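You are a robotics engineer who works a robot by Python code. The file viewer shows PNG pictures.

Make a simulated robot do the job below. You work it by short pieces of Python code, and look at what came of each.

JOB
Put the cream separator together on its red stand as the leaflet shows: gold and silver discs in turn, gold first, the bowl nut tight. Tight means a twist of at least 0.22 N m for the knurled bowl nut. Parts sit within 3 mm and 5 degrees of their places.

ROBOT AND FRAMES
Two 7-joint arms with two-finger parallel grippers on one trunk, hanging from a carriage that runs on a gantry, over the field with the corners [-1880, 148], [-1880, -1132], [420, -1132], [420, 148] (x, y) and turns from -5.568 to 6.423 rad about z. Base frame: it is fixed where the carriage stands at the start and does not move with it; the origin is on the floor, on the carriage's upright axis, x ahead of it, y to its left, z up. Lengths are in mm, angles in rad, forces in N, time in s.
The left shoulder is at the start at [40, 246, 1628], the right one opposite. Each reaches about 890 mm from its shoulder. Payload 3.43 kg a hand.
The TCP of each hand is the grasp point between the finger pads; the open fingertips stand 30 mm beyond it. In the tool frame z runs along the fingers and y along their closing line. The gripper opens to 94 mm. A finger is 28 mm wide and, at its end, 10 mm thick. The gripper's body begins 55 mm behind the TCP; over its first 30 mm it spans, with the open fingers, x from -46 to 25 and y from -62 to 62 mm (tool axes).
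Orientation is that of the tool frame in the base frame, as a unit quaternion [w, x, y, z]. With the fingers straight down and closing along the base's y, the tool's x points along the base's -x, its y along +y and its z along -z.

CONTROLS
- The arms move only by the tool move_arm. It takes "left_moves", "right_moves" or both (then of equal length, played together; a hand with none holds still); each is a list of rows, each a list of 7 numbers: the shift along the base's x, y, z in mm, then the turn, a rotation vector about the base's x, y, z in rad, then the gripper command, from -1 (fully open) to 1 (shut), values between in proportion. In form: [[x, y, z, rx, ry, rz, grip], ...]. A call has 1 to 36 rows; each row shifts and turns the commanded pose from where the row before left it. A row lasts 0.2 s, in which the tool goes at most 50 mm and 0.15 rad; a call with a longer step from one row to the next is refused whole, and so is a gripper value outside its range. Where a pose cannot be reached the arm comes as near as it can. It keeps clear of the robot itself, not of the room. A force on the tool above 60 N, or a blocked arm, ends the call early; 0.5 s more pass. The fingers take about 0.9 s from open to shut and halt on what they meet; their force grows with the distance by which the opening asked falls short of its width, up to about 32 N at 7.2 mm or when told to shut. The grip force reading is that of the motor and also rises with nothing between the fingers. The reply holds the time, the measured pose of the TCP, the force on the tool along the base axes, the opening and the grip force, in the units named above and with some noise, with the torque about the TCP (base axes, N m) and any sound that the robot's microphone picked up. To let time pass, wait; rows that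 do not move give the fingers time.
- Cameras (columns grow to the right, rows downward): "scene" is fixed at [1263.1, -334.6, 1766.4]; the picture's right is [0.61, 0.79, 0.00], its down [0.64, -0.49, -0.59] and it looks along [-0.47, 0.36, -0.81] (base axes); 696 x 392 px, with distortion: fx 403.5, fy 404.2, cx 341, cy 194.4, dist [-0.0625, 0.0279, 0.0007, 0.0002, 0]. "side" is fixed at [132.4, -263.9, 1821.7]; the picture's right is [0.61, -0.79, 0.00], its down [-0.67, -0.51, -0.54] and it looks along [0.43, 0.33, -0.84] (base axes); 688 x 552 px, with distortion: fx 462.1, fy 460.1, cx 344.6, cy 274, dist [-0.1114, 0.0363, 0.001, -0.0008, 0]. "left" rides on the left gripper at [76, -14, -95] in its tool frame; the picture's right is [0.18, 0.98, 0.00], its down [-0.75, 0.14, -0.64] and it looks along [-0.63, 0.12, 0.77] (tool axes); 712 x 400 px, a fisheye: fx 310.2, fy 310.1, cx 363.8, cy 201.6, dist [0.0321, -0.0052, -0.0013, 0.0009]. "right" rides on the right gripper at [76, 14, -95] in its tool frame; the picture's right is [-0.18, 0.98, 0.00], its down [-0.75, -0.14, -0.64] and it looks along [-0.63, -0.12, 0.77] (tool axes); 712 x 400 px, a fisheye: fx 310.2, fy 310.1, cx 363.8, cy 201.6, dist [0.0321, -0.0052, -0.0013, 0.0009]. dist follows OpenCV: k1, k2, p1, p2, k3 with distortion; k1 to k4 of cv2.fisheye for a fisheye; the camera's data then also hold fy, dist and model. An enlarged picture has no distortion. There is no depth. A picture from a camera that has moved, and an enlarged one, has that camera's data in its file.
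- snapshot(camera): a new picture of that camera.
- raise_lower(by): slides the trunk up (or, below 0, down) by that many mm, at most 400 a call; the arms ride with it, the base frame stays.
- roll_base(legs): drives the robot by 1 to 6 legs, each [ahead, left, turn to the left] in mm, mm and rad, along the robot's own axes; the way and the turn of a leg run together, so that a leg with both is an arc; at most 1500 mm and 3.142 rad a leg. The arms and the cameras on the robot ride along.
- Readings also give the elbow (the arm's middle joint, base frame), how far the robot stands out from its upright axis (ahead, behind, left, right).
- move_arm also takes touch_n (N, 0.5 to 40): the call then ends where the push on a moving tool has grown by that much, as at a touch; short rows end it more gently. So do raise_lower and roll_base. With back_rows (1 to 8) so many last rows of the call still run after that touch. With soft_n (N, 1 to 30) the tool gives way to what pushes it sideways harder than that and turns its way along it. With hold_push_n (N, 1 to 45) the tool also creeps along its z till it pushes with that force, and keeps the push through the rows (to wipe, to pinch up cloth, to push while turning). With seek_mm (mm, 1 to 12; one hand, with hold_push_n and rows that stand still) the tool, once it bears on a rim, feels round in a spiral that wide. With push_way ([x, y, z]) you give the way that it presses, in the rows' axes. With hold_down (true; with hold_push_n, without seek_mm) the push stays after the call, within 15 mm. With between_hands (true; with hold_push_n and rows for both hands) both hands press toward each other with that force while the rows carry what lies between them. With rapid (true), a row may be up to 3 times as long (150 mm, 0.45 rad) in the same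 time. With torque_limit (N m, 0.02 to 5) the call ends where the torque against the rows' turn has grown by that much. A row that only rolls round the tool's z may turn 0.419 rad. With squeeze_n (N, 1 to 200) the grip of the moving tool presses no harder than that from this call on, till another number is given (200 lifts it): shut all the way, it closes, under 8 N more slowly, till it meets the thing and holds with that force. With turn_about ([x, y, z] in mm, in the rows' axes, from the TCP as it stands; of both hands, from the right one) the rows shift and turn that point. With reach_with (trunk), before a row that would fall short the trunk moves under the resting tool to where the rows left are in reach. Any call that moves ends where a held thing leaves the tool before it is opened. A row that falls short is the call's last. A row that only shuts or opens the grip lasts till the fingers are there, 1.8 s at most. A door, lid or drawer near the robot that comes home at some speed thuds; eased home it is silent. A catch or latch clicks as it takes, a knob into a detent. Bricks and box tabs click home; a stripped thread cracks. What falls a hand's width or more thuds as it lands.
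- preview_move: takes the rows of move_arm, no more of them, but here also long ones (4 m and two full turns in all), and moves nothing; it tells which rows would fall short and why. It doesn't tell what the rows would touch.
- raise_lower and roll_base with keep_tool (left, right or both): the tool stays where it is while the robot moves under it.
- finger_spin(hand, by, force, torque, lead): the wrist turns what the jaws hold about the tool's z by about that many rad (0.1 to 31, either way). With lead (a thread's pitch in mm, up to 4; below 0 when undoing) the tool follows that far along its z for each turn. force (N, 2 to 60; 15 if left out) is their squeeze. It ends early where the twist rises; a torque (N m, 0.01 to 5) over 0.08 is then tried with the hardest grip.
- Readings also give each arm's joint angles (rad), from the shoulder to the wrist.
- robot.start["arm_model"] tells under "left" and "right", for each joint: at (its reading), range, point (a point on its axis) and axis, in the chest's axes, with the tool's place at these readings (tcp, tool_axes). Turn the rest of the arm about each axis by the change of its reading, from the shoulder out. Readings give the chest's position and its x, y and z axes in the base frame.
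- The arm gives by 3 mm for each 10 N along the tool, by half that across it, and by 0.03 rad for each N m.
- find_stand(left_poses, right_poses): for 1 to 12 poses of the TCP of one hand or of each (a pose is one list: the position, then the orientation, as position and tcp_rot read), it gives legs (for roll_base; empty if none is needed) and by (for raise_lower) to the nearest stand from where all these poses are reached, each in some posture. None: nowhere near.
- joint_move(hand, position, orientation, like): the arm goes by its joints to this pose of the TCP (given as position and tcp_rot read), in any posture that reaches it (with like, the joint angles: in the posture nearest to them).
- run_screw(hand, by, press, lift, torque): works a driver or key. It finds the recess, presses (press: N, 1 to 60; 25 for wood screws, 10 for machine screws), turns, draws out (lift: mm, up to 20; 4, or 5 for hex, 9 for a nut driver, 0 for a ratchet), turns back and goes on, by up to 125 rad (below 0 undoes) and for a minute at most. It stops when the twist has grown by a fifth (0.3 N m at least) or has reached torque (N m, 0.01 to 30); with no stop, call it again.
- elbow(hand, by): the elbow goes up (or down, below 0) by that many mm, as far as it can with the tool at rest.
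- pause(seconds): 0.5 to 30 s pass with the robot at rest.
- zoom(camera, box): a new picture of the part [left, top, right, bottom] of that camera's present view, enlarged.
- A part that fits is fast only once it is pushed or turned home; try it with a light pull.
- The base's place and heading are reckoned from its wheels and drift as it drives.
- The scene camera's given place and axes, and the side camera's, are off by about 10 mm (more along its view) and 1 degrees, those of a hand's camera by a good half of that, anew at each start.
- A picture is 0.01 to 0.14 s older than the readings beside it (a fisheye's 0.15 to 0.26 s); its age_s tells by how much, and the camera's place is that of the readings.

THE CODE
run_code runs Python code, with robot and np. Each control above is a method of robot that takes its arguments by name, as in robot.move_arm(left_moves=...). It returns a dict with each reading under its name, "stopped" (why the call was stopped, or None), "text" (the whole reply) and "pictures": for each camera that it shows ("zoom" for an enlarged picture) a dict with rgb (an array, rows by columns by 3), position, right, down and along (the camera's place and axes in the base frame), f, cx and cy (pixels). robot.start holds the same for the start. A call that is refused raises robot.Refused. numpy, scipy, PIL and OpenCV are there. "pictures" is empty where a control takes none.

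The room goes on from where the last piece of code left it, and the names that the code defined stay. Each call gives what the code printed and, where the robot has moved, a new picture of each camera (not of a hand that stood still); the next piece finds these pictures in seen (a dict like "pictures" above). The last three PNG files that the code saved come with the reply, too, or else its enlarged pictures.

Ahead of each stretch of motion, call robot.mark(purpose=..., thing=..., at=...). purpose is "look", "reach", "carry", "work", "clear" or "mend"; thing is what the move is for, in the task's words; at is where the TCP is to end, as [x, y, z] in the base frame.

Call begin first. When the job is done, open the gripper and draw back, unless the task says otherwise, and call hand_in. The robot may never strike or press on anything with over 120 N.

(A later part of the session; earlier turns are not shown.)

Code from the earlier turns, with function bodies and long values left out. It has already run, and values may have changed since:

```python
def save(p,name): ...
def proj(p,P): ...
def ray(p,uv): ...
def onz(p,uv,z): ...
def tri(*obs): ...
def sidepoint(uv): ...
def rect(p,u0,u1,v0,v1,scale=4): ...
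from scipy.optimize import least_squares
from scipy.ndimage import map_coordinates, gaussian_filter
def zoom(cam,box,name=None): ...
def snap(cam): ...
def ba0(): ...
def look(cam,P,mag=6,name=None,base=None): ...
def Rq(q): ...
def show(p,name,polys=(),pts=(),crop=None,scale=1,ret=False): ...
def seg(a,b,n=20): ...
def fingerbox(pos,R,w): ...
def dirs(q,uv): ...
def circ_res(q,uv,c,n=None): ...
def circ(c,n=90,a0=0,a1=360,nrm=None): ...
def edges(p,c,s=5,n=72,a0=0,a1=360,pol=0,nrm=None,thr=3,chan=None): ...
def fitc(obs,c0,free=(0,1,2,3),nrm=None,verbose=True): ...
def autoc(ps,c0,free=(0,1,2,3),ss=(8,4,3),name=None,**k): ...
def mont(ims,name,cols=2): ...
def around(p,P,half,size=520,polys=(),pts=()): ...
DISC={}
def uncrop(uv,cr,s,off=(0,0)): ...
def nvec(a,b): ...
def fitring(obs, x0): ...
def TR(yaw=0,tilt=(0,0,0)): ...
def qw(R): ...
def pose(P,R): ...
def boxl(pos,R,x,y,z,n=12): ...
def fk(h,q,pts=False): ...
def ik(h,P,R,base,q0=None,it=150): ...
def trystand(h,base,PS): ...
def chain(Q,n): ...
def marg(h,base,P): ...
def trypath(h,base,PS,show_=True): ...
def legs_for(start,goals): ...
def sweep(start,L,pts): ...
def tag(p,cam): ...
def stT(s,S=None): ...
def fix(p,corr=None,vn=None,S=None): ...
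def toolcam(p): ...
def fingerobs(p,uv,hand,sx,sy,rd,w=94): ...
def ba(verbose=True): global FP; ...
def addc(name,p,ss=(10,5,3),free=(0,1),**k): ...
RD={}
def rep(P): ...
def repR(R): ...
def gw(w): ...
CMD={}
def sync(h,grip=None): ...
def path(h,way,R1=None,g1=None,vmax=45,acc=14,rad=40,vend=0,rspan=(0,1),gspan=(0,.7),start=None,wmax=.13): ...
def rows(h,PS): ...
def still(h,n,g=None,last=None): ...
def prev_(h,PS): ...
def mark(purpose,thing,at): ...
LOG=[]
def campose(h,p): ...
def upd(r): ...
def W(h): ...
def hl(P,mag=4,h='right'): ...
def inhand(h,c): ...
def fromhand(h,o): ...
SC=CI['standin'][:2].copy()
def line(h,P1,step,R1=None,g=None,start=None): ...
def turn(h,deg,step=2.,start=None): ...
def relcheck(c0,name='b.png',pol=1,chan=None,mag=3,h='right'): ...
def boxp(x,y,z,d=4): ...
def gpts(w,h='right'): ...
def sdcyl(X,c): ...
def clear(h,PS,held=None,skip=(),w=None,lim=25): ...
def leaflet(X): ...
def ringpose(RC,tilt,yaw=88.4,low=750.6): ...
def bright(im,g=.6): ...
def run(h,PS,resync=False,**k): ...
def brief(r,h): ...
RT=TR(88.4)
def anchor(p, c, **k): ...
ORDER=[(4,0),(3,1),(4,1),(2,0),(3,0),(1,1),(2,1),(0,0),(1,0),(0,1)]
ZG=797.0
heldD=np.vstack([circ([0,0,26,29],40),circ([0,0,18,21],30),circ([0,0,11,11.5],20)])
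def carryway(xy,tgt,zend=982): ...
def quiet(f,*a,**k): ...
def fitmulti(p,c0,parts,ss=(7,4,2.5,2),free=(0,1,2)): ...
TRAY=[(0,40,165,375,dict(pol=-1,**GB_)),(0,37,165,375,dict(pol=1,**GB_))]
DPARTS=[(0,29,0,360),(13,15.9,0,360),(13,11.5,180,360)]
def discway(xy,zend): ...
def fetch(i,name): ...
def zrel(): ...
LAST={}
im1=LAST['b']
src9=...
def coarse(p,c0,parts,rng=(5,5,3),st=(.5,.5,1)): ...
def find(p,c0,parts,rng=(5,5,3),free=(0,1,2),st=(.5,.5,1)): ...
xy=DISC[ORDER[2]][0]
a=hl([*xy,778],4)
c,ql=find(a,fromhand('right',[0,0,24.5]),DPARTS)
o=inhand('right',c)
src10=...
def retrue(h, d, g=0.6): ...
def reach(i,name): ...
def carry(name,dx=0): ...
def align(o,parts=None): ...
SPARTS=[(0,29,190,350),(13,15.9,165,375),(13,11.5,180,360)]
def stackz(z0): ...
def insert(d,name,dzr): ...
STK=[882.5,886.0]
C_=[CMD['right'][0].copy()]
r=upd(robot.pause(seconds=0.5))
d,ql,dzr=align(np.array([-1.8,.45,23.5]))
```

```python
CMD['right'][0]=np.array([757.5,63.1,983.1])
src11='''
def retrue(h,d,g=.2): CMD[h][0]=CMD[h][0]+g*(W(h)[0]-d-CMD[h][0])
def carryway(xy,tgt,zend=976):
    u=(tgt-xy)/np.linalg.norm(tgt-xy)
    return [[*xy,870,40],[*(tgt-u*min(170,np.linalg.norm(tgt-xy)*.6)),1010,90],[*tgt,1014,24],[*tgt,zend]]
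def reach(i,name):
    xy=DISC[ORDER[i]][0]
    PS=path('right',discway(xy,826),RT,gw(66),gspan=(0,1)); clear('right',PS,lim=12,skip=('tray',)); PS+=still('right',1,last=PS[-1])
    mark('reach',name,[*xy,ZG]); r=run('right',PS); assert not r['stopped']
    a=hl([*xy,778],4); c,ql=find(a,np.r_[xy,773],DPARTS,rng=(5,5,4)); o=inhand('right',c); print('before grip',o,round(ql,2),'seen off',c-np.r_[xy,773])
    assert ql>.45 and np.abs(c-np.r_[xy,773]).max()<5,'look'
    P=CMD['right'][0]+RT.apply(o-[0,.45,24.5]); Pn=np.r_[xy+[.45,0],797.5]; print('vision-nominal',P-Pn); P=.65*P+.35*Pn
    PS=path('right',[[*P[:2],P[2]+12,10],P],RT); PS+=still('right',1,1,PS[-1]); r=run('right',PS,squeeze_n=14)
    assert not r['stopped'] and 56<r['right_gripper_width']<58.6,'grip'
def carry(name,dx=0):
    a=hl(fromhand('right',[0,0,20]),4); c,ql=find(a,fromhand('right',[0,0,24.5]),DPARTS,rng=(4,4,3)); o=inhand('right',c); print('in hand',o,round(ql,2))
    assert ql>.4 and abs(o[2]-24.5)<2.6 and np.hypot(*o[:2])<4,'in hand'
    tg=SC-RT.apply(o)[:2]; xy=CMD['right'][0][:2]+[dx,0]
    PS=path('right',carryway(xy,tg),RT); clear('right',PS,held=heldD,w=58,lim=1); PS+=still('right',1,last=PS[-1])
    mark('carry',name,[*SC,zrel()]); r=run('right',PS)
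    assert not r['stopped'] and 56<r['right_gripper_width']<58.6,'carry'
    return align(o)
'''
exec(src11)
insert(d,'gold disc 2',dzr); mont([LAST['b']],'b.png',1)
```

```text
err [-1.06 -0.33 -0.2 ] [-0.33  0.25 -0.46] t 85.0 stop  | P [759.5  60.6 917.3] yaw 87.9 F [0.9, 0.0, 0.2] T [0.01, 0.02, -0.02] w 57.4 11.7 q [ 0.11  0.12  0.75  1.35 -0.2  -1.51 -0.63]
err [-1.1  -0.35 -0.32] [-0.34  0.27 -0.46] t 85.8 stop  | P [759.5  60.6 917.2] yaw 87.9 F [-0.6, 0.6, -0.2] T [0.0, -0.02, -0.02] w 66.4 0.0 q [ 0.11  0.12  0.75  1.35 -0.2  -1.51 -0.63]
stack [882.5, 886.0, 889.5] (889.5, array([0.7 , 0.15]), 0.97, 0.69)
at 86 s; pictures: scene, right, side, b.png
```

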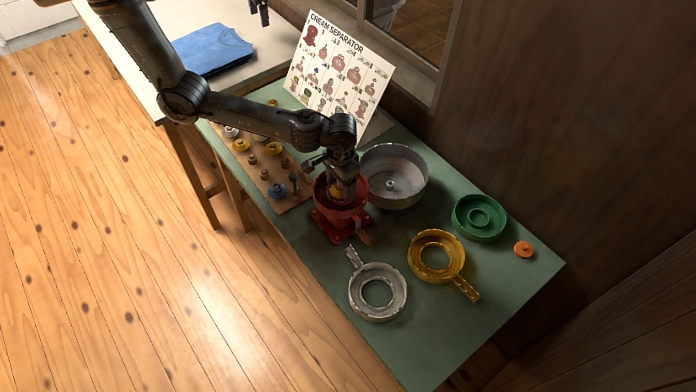

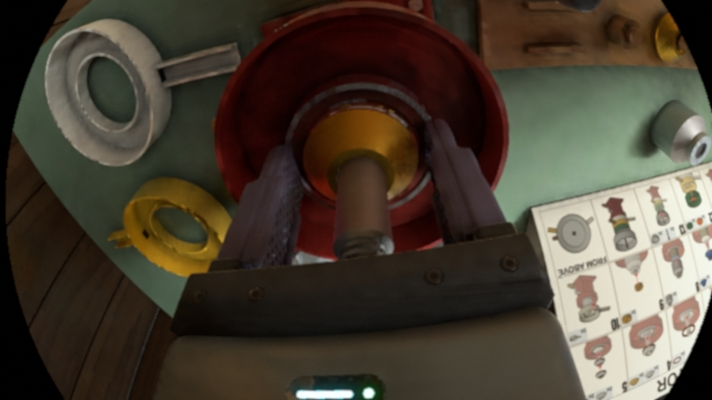

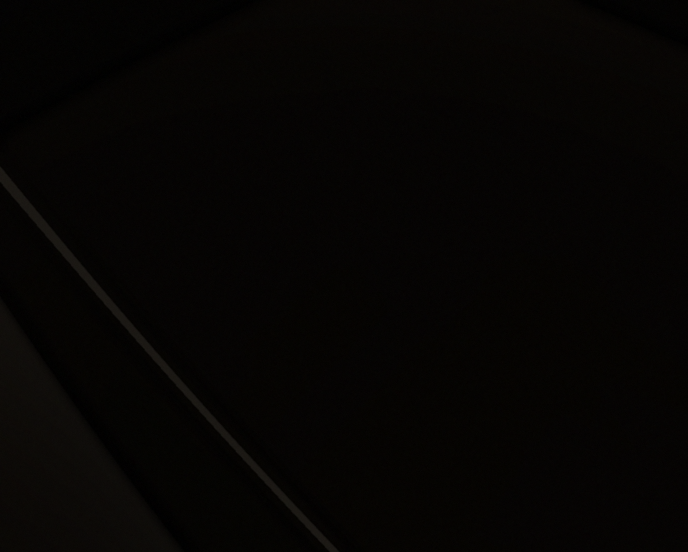

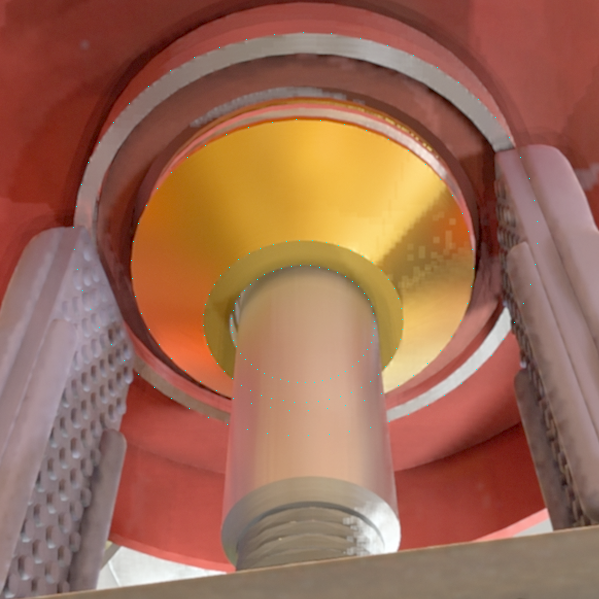

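```python
def cycle(i):
    name=('gold' if DISC[ORDER[i]][1] else 'silver')+' disc %d'%(i//2+1); print('==',name)
    reach(i,name); d,ql,dzr=carry(name)
    assert ql>.45 and np.hypot(*d)<4.5,'align'
    insert(d*.85,name,dzr); assert abs(STK[-1]-STK[-2]-3.5)<1.5,'stack'
    return [LAST['a'],LAST['b']]
mont(cycle(3),'b.png')
```

```text
== silver disc 2
clearance {}
err [-0.9   0.06  1.14] [-0.18  0.11 -0.49] t 89.8 stop  | P [345.   43.2 827.1] yaw 87.9 F [0.1, 0.2, -0.1] T [-0.02, -0.03, -0.04] w 66.4 0.1 q [-0.22  0.08 -0.39  1.5   0.03 -1.27  0.29]
before grip [-1.03 -1.52 55.9 ] 0.89 seen off [ 0.54  0.86 -1.77]
vision-nominal [ 1.55  0.98 -2.9 ]
err [ 0.45  0.92 -0.84] [-0.23  0.06 -0.49] t 91.8 stop  | P [347.8  44.7 794.8] yaw 87.9 F [-0.1, 0.1, 0.4] T [-0.02, 0.0, 0.02] w 57.6 12.0 q [-0.18  0.06 -0.38  1.37  0.02 -1.18  0.29]
in hand [ 0.78  0.49 22.07] 0.79
clearance {}
err [-0.7  -0.95 -1.04] [-0.32  0.07 -0.5 ] t 95.6 stop  | P [759.5  62.7 975. ] yaw 87.9 F [-0.1, -0.5, 0.3] T [0.01, -0.03, 0.0] w 57.6 11.7 q [ 0.12  0.09  0.78  1.52 -0.22 -1.68 -0.64]
tray [759.57  62.13 884.56] 0.98 part [759.02  62.09 952.48] 0.83 in hand [ 0.49  0.4  22.49] rel [-0.55 -0.03]
err [-0.58  0.99  0.3 ] [-0.29  0.07 -0.56] t 98.5 stop  | P [759.9  64.6 921.3] yaw 87.8 F [0.6, -0.9, 0.4] T [-0.03, -0.02, 0.0] w 57.6 12.4 q [ 0.11  0.12  0.75  1.36 -0.21 -1.52 -0.62]
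err [ 0.19  0.39 -0.6 ] [-0.28  0.11 -0.58] t 99.4 stop  | P [760.7  64.  920.4] yaw 87.8 F [-0.3, -0.4, 0.4] T [0.03, -0.01, -0.01] w 66.1 0.1 q [ 0.11  0.12  0.75  1.36 -0.21 -1.52 -0.62]
stack [882.5, 886.0, 889.5, 893.6] (893.6, array([0.07, 0.73]), 0.99, 0.65)
at 99 s; pictures: scene, right, side, b.png
```

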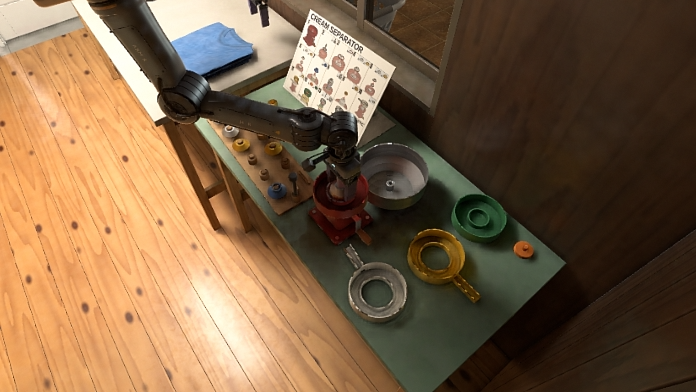

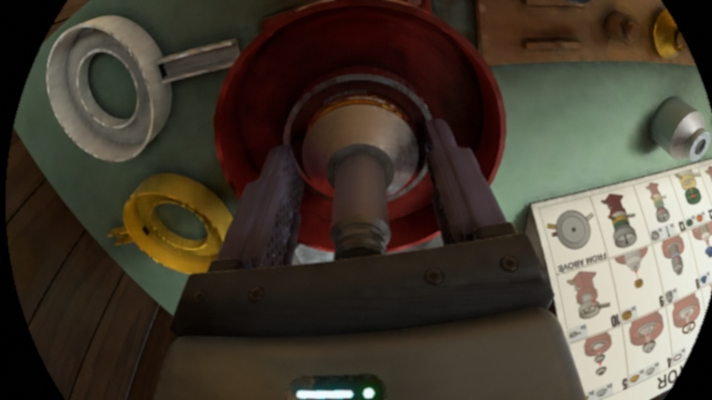

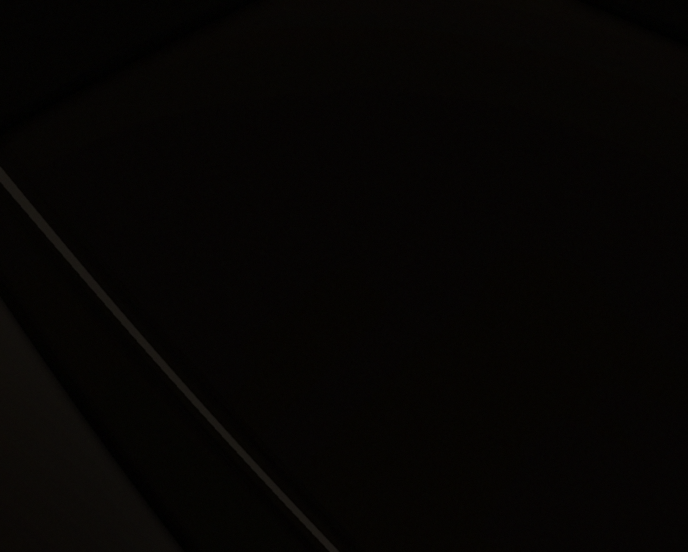

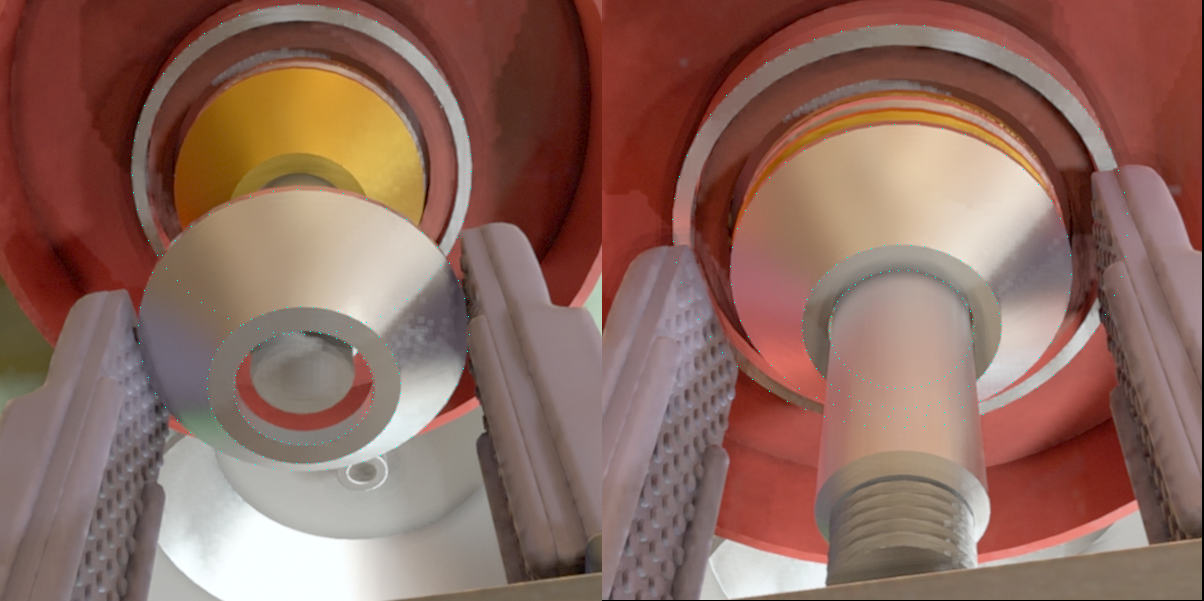

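```python
exec(src11.replace("P=.65*P+.35*Pn","P=.6*P+.4*Pn; P[2]=797.3"))
mont(cycle(4)+cycle(5),'b.png')
```

```text
== gold disc 3
clearance {}
err [-1.46  0.44 -2.18] [-0.33  0.17 -0.44] t 103.2 stop  | P [422.1  41.2 823.8] yaw 88.0 F [0.7, 0.5, -0.3] T [0.02, 0.0, 0.02] w 66.1 0.2 q [-0.26  0.04 -0.14  1.53 -0.04 -1.26  0.11]
before grip [-0.08 -1.79 52.28] 0.91 seen off [ 0.18  0.16 -1.45]
vision-nominal [1.79 0.01 0.72]
err [-1.24 -0.01 -0.5 ] [-0.26  0.2  -0.59] t 105.3 stop  | P [423.8  40.7 796.8] yaw 87.8 F [0.0, 0.2, 0.6] T [-0.01, -0.03, 0.03] w 57.3 12.8 q [-0.23  0.04 -0.13  1.41 -0.04 -1.18  0.1 ]
in hand [-0.3   0.43 23.53] 0.84
clearance {}
err [ 1.31 -0.17  1.16] [-0.24  0.11 -0.57] t 108.6 stop  | P [761.4  62.4 977.2] yaw 87.8 F [0.1, -0.3, -0.2] T [0.02, 0.0, 0.0] w 57.3 12.2 q [ 0.12  0.09  0.79  1.52 -0.24 -1.68 -0.62]
tray [761.35  63.   880.9 ] 0.99 part [760.94  62.54 953.64] 0.84 in hand [-0.22  0.41 23.52] rel [-0.41 -0.46]
err [-0.02  0.16 36.02] [-0.32  0.18 -0.54] t 110.2 stop stopped in row 6 (right hand): the force on the tool changed by as much as was asked; the commanded pose now l | P [760.3  63.1 961.1] yaw 87.9 F [0.1, -0.1, -0.7] T [0.05, 0.01, 0.01] w 57.2 11.6 q [ 0.12  0.1   0.78  1.48 -0.24 -1.64 -0.62]
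Traceback (most recent call last):
  File "code70", line 3, in <module>
    mont(cycle(4)+cycle(5),'b.png')
         ~~~~~^^^
  File "code69", line 6, in cycle
    insert(d*.85,name,dzr); assert abs(STK[-1]-STK[-2]-3.5)<1.5,'stack'
    ~~~~~~^^^^^^^^^^^^^^^^
AssertionError: stopped early
at 110 s; pictures: scene, right, side, 280_zoom.png, 284_zoom.png, 288_zoom.png
```

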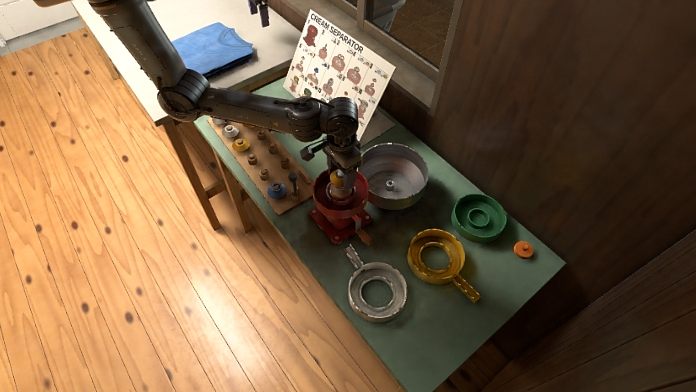

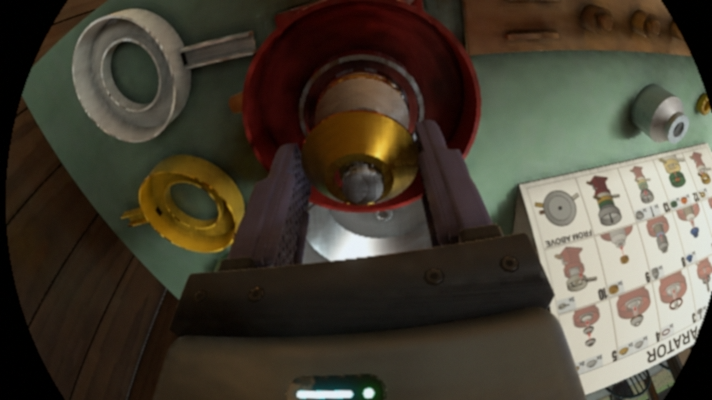

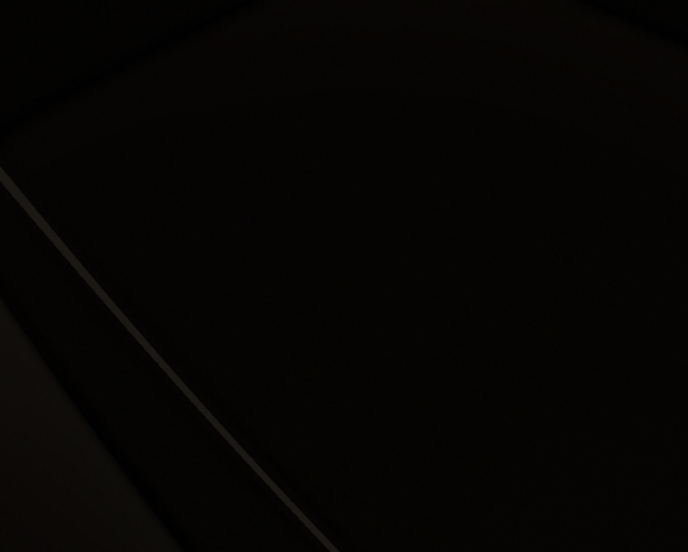

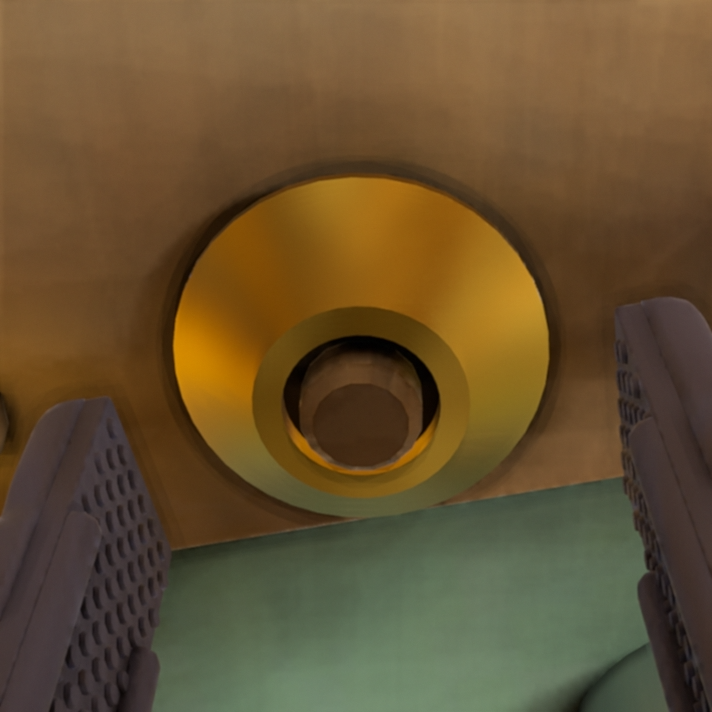

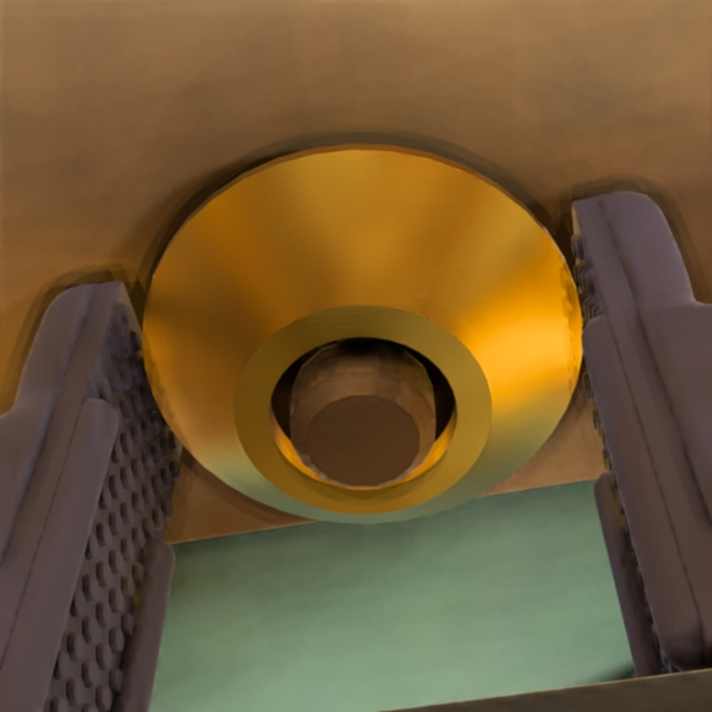

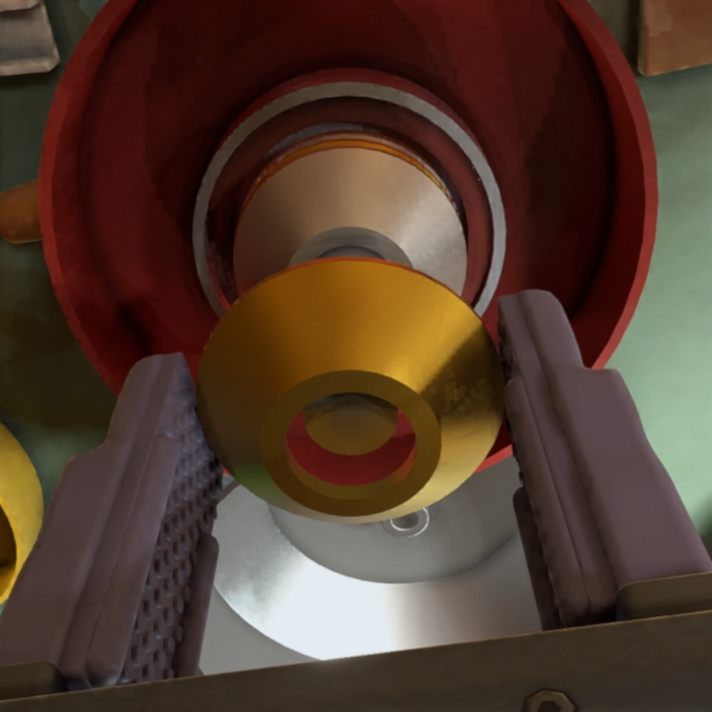

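```python
C_=CMD['right'][0].copy()
d,ql,dzr=align(np.array([-.25,.43,23.5])); CMD['right'][0]=C_; print(C_)
a=hl([*SC,948],6)
mont([LAST['a'],bright(a['rgb'])],'b.png')
```

```text
tray [758.75  62.84 884.23] 0.91 part [760.55  63.81 940.01] 0.46 in hand [-0.87 -0.26 21.11] rel [1.8  0.97]
[760.35  62.91 961.12]
at 110 s; pictures: b.png
```

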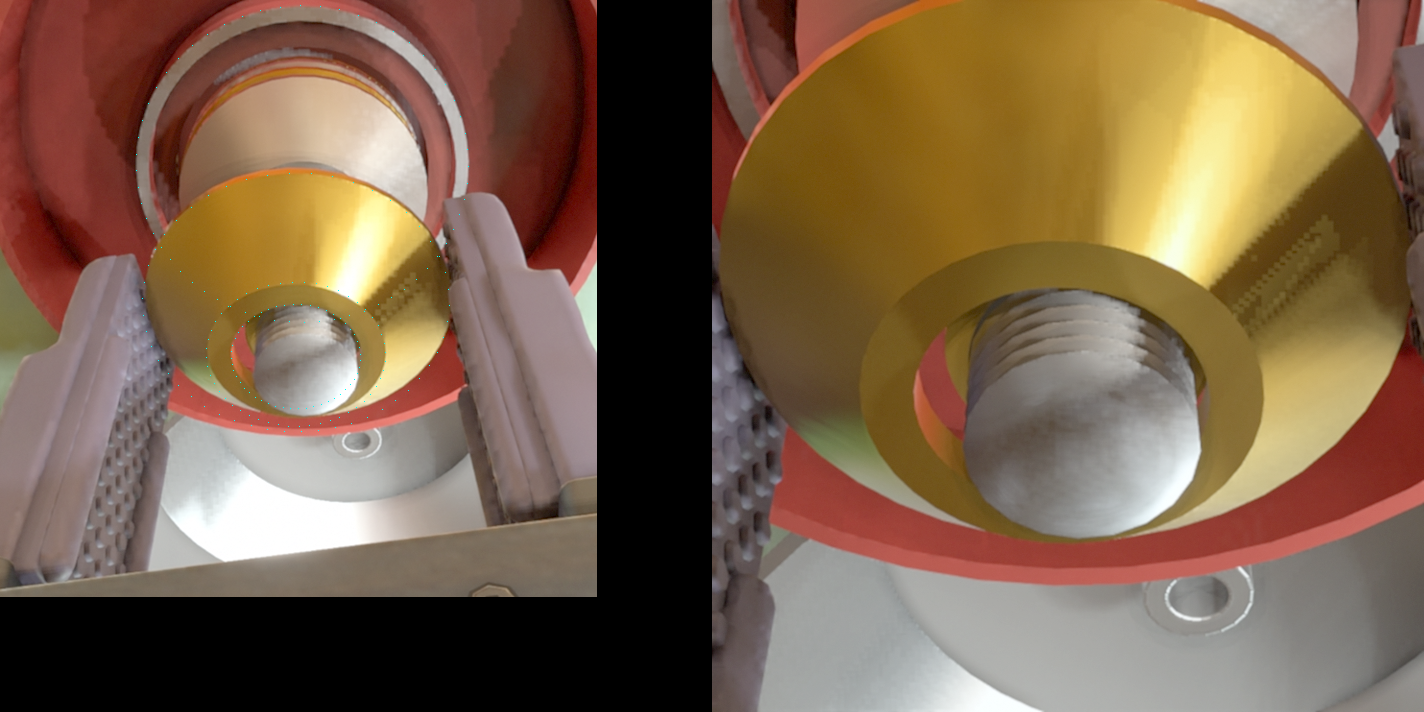

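```python
def fittilt(p,c0,parts,t0=(0,0),ss=(8,5,3,2)):
    y=np.r_[c0[:3],t0]; q=fix(p)
    for s in ss:
        n=nvec(*y[3:]); E=[edges(p,np.r_[y[:3]+n*pt[0],pt[1]],s,n=60,a0=pt[2],a1=pt[3],thr=1,nrm=n) for pt in parts]
        def res(y): n=nvec(*y[3:]); return np.concatenate([circ_res(q,uv,np.r_[y[:3]+n*pt[0],pt[1]],n) for uv,pt in zip(E,parts) if len(uv)])
        o=least_squares(res,y,loss='cauchy',f_scale=.7); y=o.x
    return y,float((np.abs(o.fun)<1).sum()/(60*len(parts)))
a=hl([*SC,930],3.5)
T,q1=find(a,np.r_[SC,885],TRAY,rng=(3,3,3)); print(T,q1)
res_=[fittilt(a,fromhand('right',[-.3,.43,23.5]),DPARTS,(0,t)) for t in(0,.08,.16,.24)]
for y,q_ in res_: print(y,round(q_,2),'hole rel',(y[:3]+11.5*nvec(*y[3:]))[:2]-T[:2],'centre rel',y[:2]-T[:2],inhand('right',y))
y=max(res_,key=lambda o:o[1])[0]; n=nvec(*y[3:])
mont([bright(show(a,None,[circ(np.r_[y[:3]+n*pt[0],pt[1]],60,nrm=n) for pt in DPARTS]+[circ([*T[:2],T[2]+73,9],40),circ([*T[:2],T[2]+62,10.8],40)],scale=1.3,ret=True))],'b.png',1)
```

```text
[758.74  62.83 884.17] 0.9083333333333333
[759.88  62.74 939.18   0.05   0.08] 0.72 hole rel [1.68 0.86] centre rel [ 1.14 -0.1 ] [ 0.23  0.37 21.94]
[759.95  63.01 938.86   0.05   0.08] 0.67 hole rel [1.75 1.11] centre rel [1.2  0.18] [-0.06  0.31 22.26]
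[759.89  62.78 939.12   0.05   0.08] 0.69 hole rel [1.69 0.91] centre rel [ 1.15 -0.05] [ 0.17  0.36 22.  ]
[760.17  61.62 940.01   0.     0.23] 0.24 hole rel [1.43 1.34] centre rel [ 1.43 -1.21] [ 1.33  0.04 21.12]
at 110 s; pictures: b.png
```

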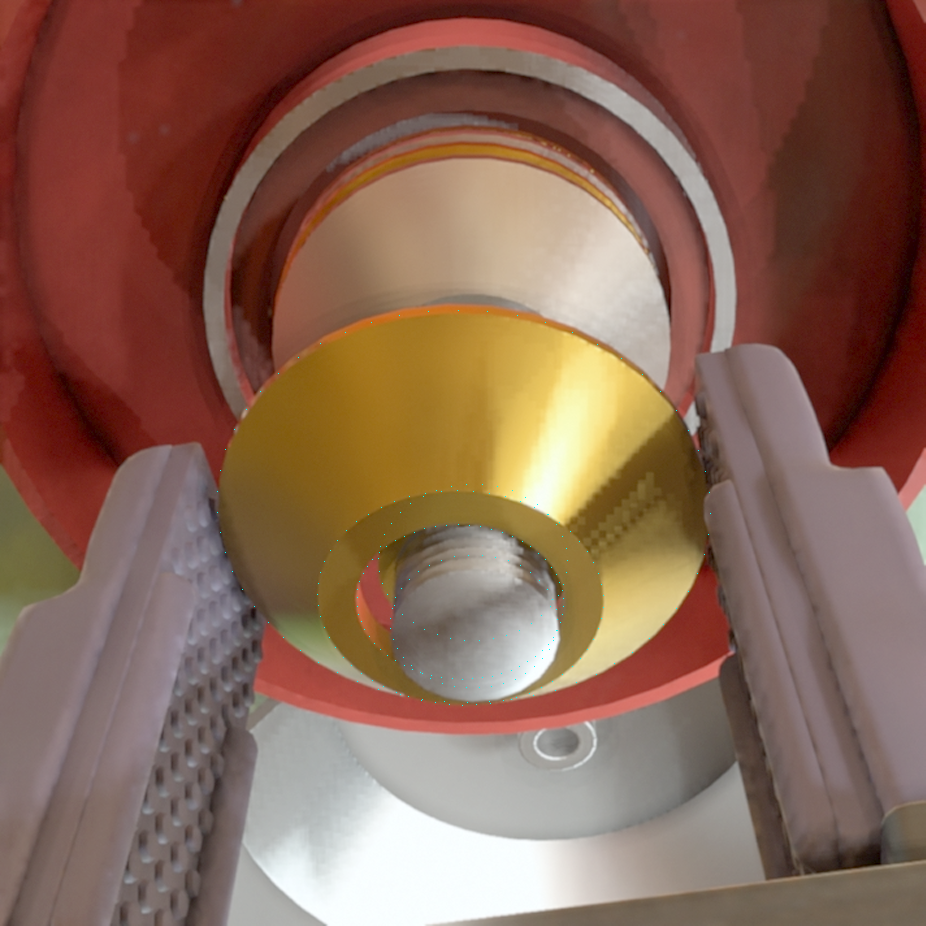

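```python
mark('mend','gold disc 3',[*SC,zrel()])
P=CMD['right'][0]+[-1.6,-.85,.6]; z=zrel()
PS=line('right',P,3); PS+=line('right',P-[0,0,6],3,start=PS[-1]); PS+=line('right',[*P[:2],z],5,start=PS[-1])
r=run('right',PS,touch_n=4)
assert CMD['right'][0][2]<z+2.5,'stopped early'
mark('clear','gold disc 3',[*SC,1005]); r=run('right',still('right',2,gw(66)))
s=stackz(STK[-1]+3.5); STK.append(s[0]); print('stack',STK,s,P)
mont([LAST['b']],'b.png',1)
```

```text
err [0.55 1.92 1.02] [-0.26  0.11 -0.51] t 112.9 stop  | P [759.3  64.  926.1] yaw 87.9 F [0.6, -0.6, 0.0] T [0.01, -0.02, 0.01] w 57.2 11.3 q [ 0.11  0.11  0.76  1.38 -0.23 -1.54 -0.61]
err [-0.62  1.18  1.37] [-0.24  0.06 -0.08] t 113.8 stop  | P [758.1  63.2 926.5] yaw 88.3 F [-0.2, 0.7, 0.6] T [0.0, 0.0, -0.01] w 66.3 0.1 q [ 0.11  0.11  0.76  1.38 -0.23 -1.54 -0.61]
stack [882.5, 886.0, 889.5, 893.6, 897.8] (897.8, array([-0.11,  0.62]), 0.98, 0.58) [758.75  62.06 961.72]
at 114 s; pictures: scene, right, side, b.png
```

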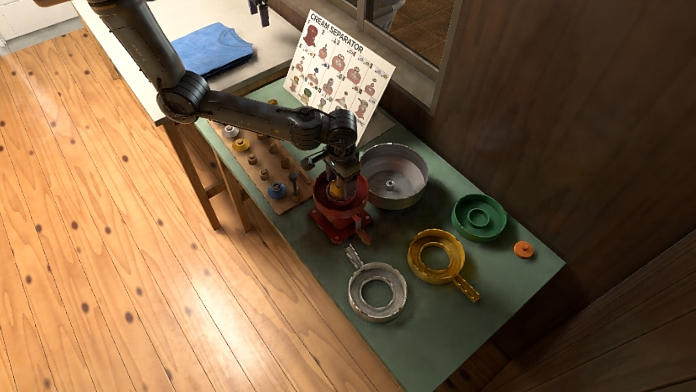

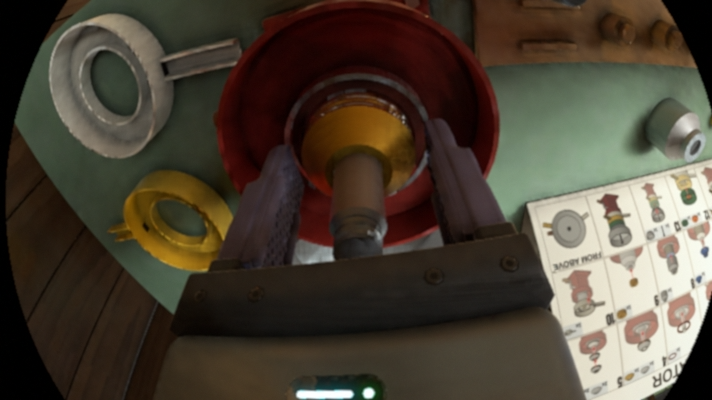

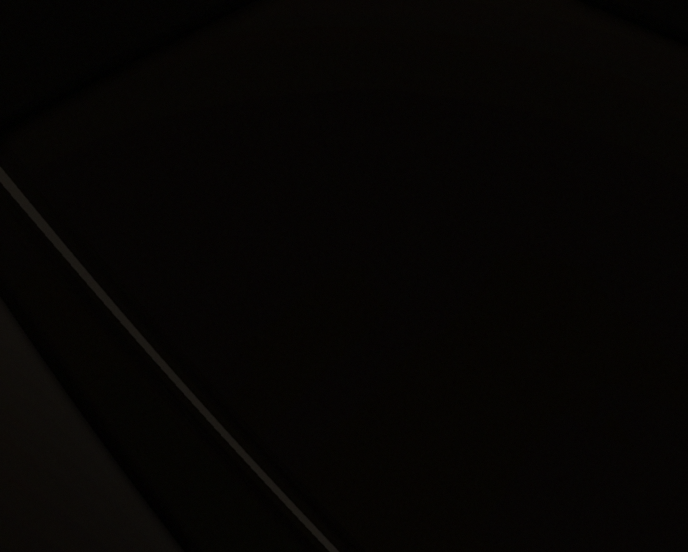

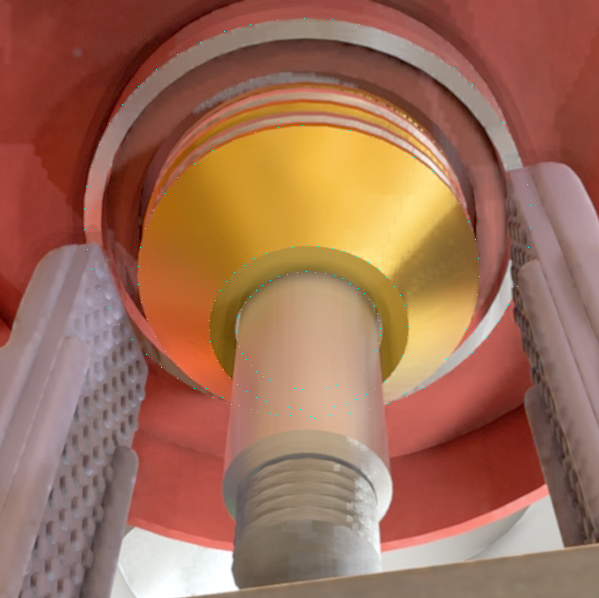

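```python
CMD['right'][0]=CMD['right'][0]+[.8,.4,0]
src12='''
def ease(PS,steps=(4,2,1,0)):
    for s in steps: PS=PS+[[PS[-1][0]-[0,0,s],PS[-1][1],PS[-1][2]]]
    return PS
def reach(i,name):
    xy=DISC[ORDER[i]][0]
    PS=ease(path('right',discway(xy,833),RT,gw(66),gspan=(0,1),vend=7),(4,2,1)); clear('right',PS,lim=12,skip=('tray',))
    mark('reach',name,[*xy,ZG]); r=run('right',PS); assert not r['stopped']
    a=hl([*xy,778],4); c,ql=find(a,np.r_[xy,773],DPARTS,rng=(5,5,4)); o=inhand('right',c); print('before grip',o,round(ql,2),'seen off',c-np.r_[xy,773])
    assert ql>.45 and np.abs(c-np.r_[xy,773]).max()<5,'look'
    P=CMD['right'][0]+RT.apply(o-[0,.45,24.5]); Pn=np.r_[xy+[.45,0],797.5]; print('vision-nominal',P-Pn); P=.7*P+.3*Pn; P[2]=797.6
    PS=path('right',[[*P[:2],P[2]+12,10],P],RT); PS+=still('right',1,1,PS[-1]); r=run('right',PS,squeeze_n=14)
    assert not r['stopped'] and 56<r['right_gripper_width']<58.6,'grip'
def carry(name,dx=0):
    a=hl(fromhand('right',[0,0,20]),4); c,ql=find(a,fromhand('right',[0,0,24.5]),DPARTS,rng=(4,4,3)); o=inhand('right',c); print('in hand',o,round(ql,2))
    assert ql>.4 and abs(o[2]-24.5)<3 and np.hypot(*o[:2])<4,'in hand'
    tg=SC-RT.apply(o)[:2]; xy=CMD['right'][0][:2]+[dx,0]
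    PS=ease(path('right',carryway(xy,tg,982),RT,vend=7)); clear('right',PS,held=heldD,w=58,lim=1)
    mark('carry',name,[*SC,zrel()]); r=run('right',PS)
    assert not r['stopped'] and 56<r['right_gripper_width']<58.6,'carry'
    return align(o)
def cycle(i):
    name=('gold' if DISC[ORDER[i]][1] else 'silver')+' disc %d'%(i//2+1); print('==',name)
    reach(i,name); d,ql,dzr=carry(name)
    assert ql>.45 and np.hypot(*d)<4.5,'align'
    insert(d*.95,name,dzr); assert abs(STK[-1]-STK[-2]-3.7)<1.6,'stack'
    return [LAST['a'],LAST['b']]
'''
exec(src12)
mont(cycle(5),'b.png')
```

```text
== silver disc 3
clearance {}
err [-0.98  0.47  0.4 ] [-0.28  0.09 -0.07] t 118.4 stop  | P [264.7 -32.5 826.4] yaw 88.3 F [-0.1, -0.1, 0.5] T [0.02, -0.02, 0.01] w 66.3 0.1 q [-0.24  0.19 -0.75  1.57  0.08 -1.26  0.62]
before grip [-0.41 -0.97 55.63] 0.91 seen off [-0.09  0.58 -2.23]
vision-nominal [ 0.98  0.37 -2.63]
err [-1.09  0.57  1.83] [-0.32  0.14 -0.  ] t 120.3 stop  | P [265.7 -32.1 799.4] yaw 88.4 F [0.3, 1.2, 0.4] T [0.0, 0.0, 0.0] w 57.1 11.8 q [-0.22  0.16 -0.74  1.45  0.07 -1.18  0.61]
in hand [-0.01  0.46 25.43] 0.77
clearance {}
err [-0.43  0.54  1.45] [-0.16  0.12  0.03] t 124.8 stop  | P [759.7  63.4 976.5] yaw 88.4 F [0.1, 0.1, -0.1] T [0.02, -0.01, -0.01] w 57.1 11.8 q [ 0.12  0.09  0.78  1.53 -0.23 -1.68 -0.64]
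tray [760.13  63.   884.78] 0.98 part [759.25  63.5  950.76] 0.82 in hand [-0.16  0.38 25.69] rel [-0.88  0.5 ]
err [-1.2  -0.19  0.09] [-0.29  0.09 -0.  ] t 127.4 stop  | P [759.6  62.3 929.4] yaw 88.4 F [0.3, 0.5, -0.6] T [0.01, 0.03, -0.02] w 57.1 11.8 q [ 0.1   0.11  0.76  1.39 -0.22 -1.55 -0.62]
err [-1.18 -0.19  0.19] [-0.29  0.08 -0.  ] t 128.4 stop  | P [759.6  62.3 929.5] yaw 88.4 F [0.6, 0.5, 0.2] T [-0.02, -0.01, 0.01] w 66.1 0.0 q [ 0.1   0.11  0.76  1.39 -0.22 -1.55 -0.62]
stack [882.5, 886.0, 889.5, 893.6, 897.8, 901.3] (901.3, array([-0.51, -0.14]), 0.97, 0.84)
at 128 s; pictures: scene, right, side, b.png
```

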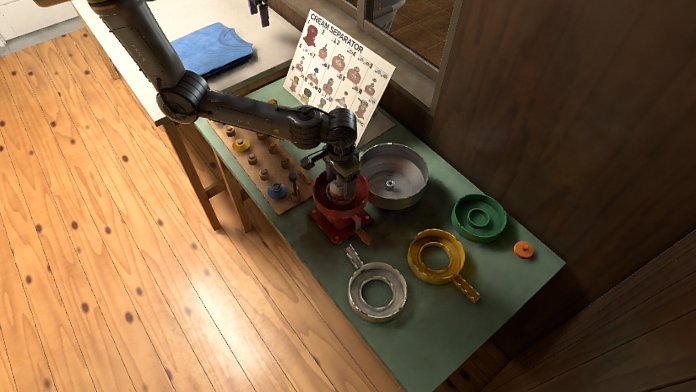

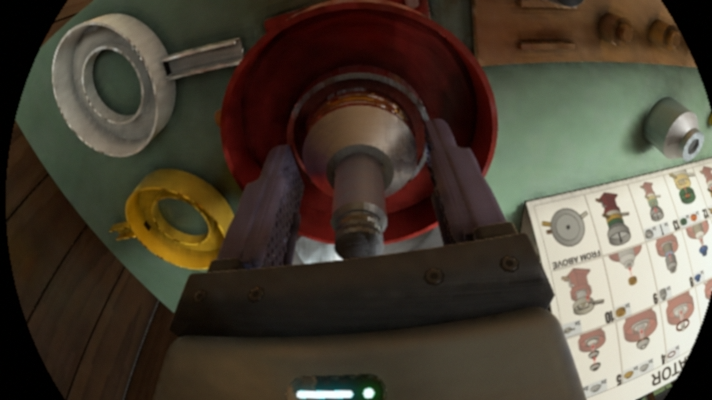

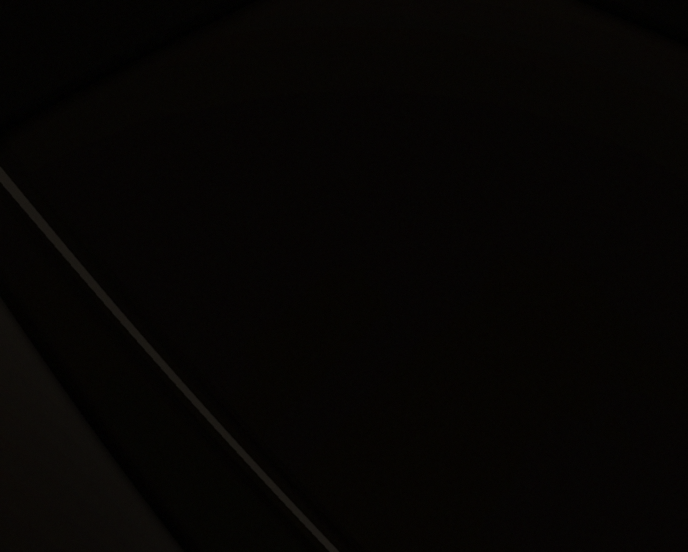

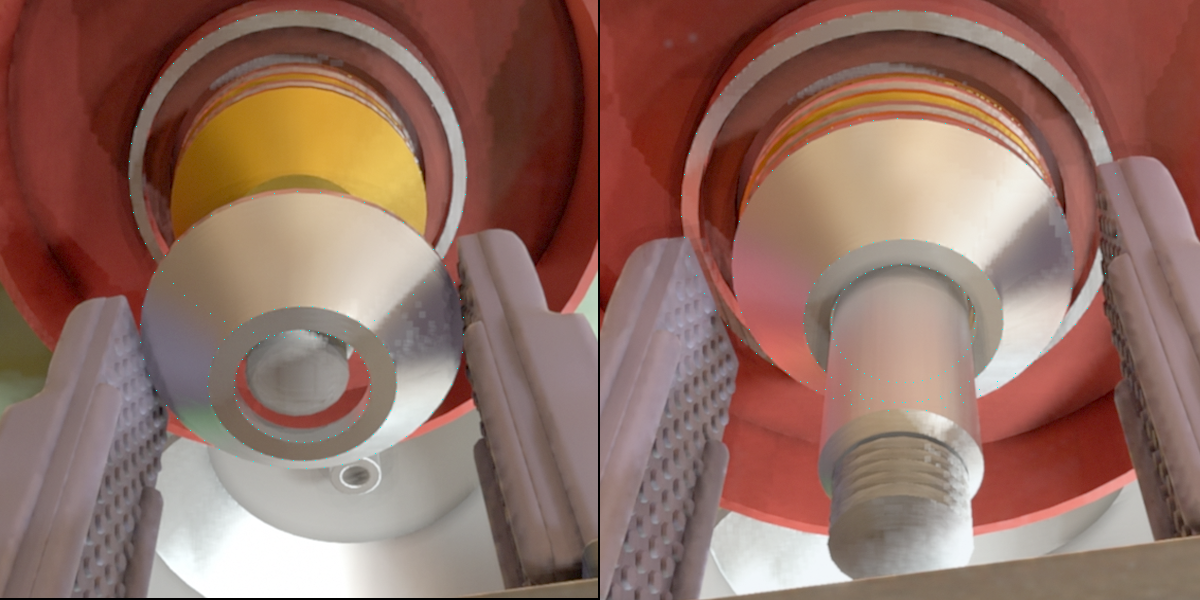

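```python
exec(src12.replace("P[2]=797.6","P[2]=797.0"))
mont(cycle(6)+cycle(7),'b.png')
```

```text
== gold disc 4
clearance {}
err [-1.32 -0.44  0.39] [-0.27  0.2  -0.14] t 132.6 stop  | P [342.3 -35.5 826.4] yaw 88.3 F [0.1, -0.4, 0.2] T [0.01, -0.02, 0.0] w 66.1 0.0 q [-0.39  0.18 -0.47  1.65  0.05 -1.23  0.37]
before grip [-0.71 -0.1  54.93] 0.91 seen off [-1.38  0.01 -1.55]
vision-nominal [ 0.12  0.7  -1.93]
err [-0.53 -0.82  2.27] [-0.16  0.06 -0.05] t 134.4 stop  | P [343.6 -35.4 799.3] yaw 88.3 F [1.0, 0.1, -0.4] T [0.0, 0.0, 0.01] w 57.4 11.5 q [-0.35  0.18 -0.48  1.54  0.02 -1.15  0.41]
in hand [-0.47  0.51 25.12] 0.77
clearance {}
err [-0.97  0.05  0.15] [-0.25  0.11 -0.03] t 138.6 stop  | P [759.2  62.4 975.1] yaw 88.4 F [-0.5, 0.6, 0.6] T [0.0, 0.0, 0.02] w 57.4 12.2 q [ 0.12  0.09  0.8   1.53 -0.27 -1.68 -0.61]
tray [758.64  62.71 884.72] 0.97 part [758.72  63.06 949.67] 0.78 in hand [-0.71  0.42 25.47] rel [0.08 0.35]
err [-0.75 -0.2   0.3 ] [-0.14  0.06 -0.08] t 141.0 stop  | P [759.3  61.9 933.1] yaw 88.3 F [0.2, 0.8, 0.8] T [0.0, -0.02, 0.0] w 57.4 11.9 q [ 0.11  0.11  0.77  1.4  -0.26 -1.56 -0.6 ]
err [-2.18 -0.27  0.6 ] [-0.19  0.16 -0.04] t 142.1 stop  | P [757.9  61.8 933.4] yaw 88.4 F [0.5, 0.2, 1.0] T [0.01, 0.02, -0.01] w 68.5 0.1 q [ 0.1   0.11  0.77  1.4  -0.26 -1.56 -0.6 ]
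stack [882.5, 886.0, 889.5, 893.6, 897.8, 901.3, 905.1] (905.1, array([-0.43,  0.06]), 0.99, 0.81)
== silver disc 4
clearance {}
err [-0.07 -0.5  -0.63] [-0.27 -0.07 -0.13] t 146.9 stop  | P [189.7  46.8 825.4] yaw 88.3 F [-0.1, 0.1, 0.1] T [-0.01, 0.0, 0.01] w 66.4 0.0 q [-0.01 -0.02 -0.8   1.26  0.07 -1.28  0.66]
before grip [-0.56 -1.06 54.25] 0.92 seen off [ 1.08 -0.23 -1.88]
vision-nominal [ 1.08  0.52 -1.25]
err [-1.33  0.63 -0.72] [-0.16  0.04 -0.06] t 148.8 stop  | P [189.6  48.3 796.3] yaw 88.3 F [1.0, 0.1, 0.5] T [-0.01, 0.01, 0.01] w 57.3 12.7 q [ 0.02 -0.06 -0.79  1.13  0.06 -1.18  0.66]
in hand [ 0.42  0.44 23.57] 0.87
clearance {}
err [-0.08  0.5   1.04] [-0.21 -0.05 -0.1 ] t 153.5 stop  | P [760.   63.8 976. ] yaw 88.3 F [0.0, 0.2, 0.4] T [0.0, 0.0, -0.02] w 57.3 12.0 q [ 0.12  0.09  0.78  1.52 -0.23 -1.68 -0.64]
tray [759.29  63.31 885.43] 0.97 part [759.67  63.66 951.97] 0.88 in hand [ 0.06  0.39 24.08] rel [0.37 0.35]
err [-0.27  0.08  1.08] [-0.25 -0.02 -0.  ] t 156.2 stop stopped in row 9 (right hand): the force on the tool changed by as much as was asked; the commanded pose now l | P [759.5  63.  937.7] yaw 88.4 F [-0.1, -1.0, 0.5] T [0.0, 0.01, 0.0] w 57.3 11.7 q [ 0.11  0.11  0.76  1.42 -0.22 -1.57 -0.63]
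err [-0.28  0.07 -0.01] [-0.25 -0.01  0.  ] t 157.1 stop  | P [759.5  63.  937.7] yaw 88.4 F [-0.1, 0.9, -0.6] T [0.0, 0.01, 0.0] w 66.3 0.1 q [ 0.11  0.11  0.76  1.42 -0.22 -1.57 -0.63]
stack [882.5, 886.0, 889.5, 893.6, 897.8, 901.3, 905.1, 908.9] (908.9, array([-0.54,  0.08]), 0.99, 0.82)
at 157 s; pictures: scene, right, side, b.png
```

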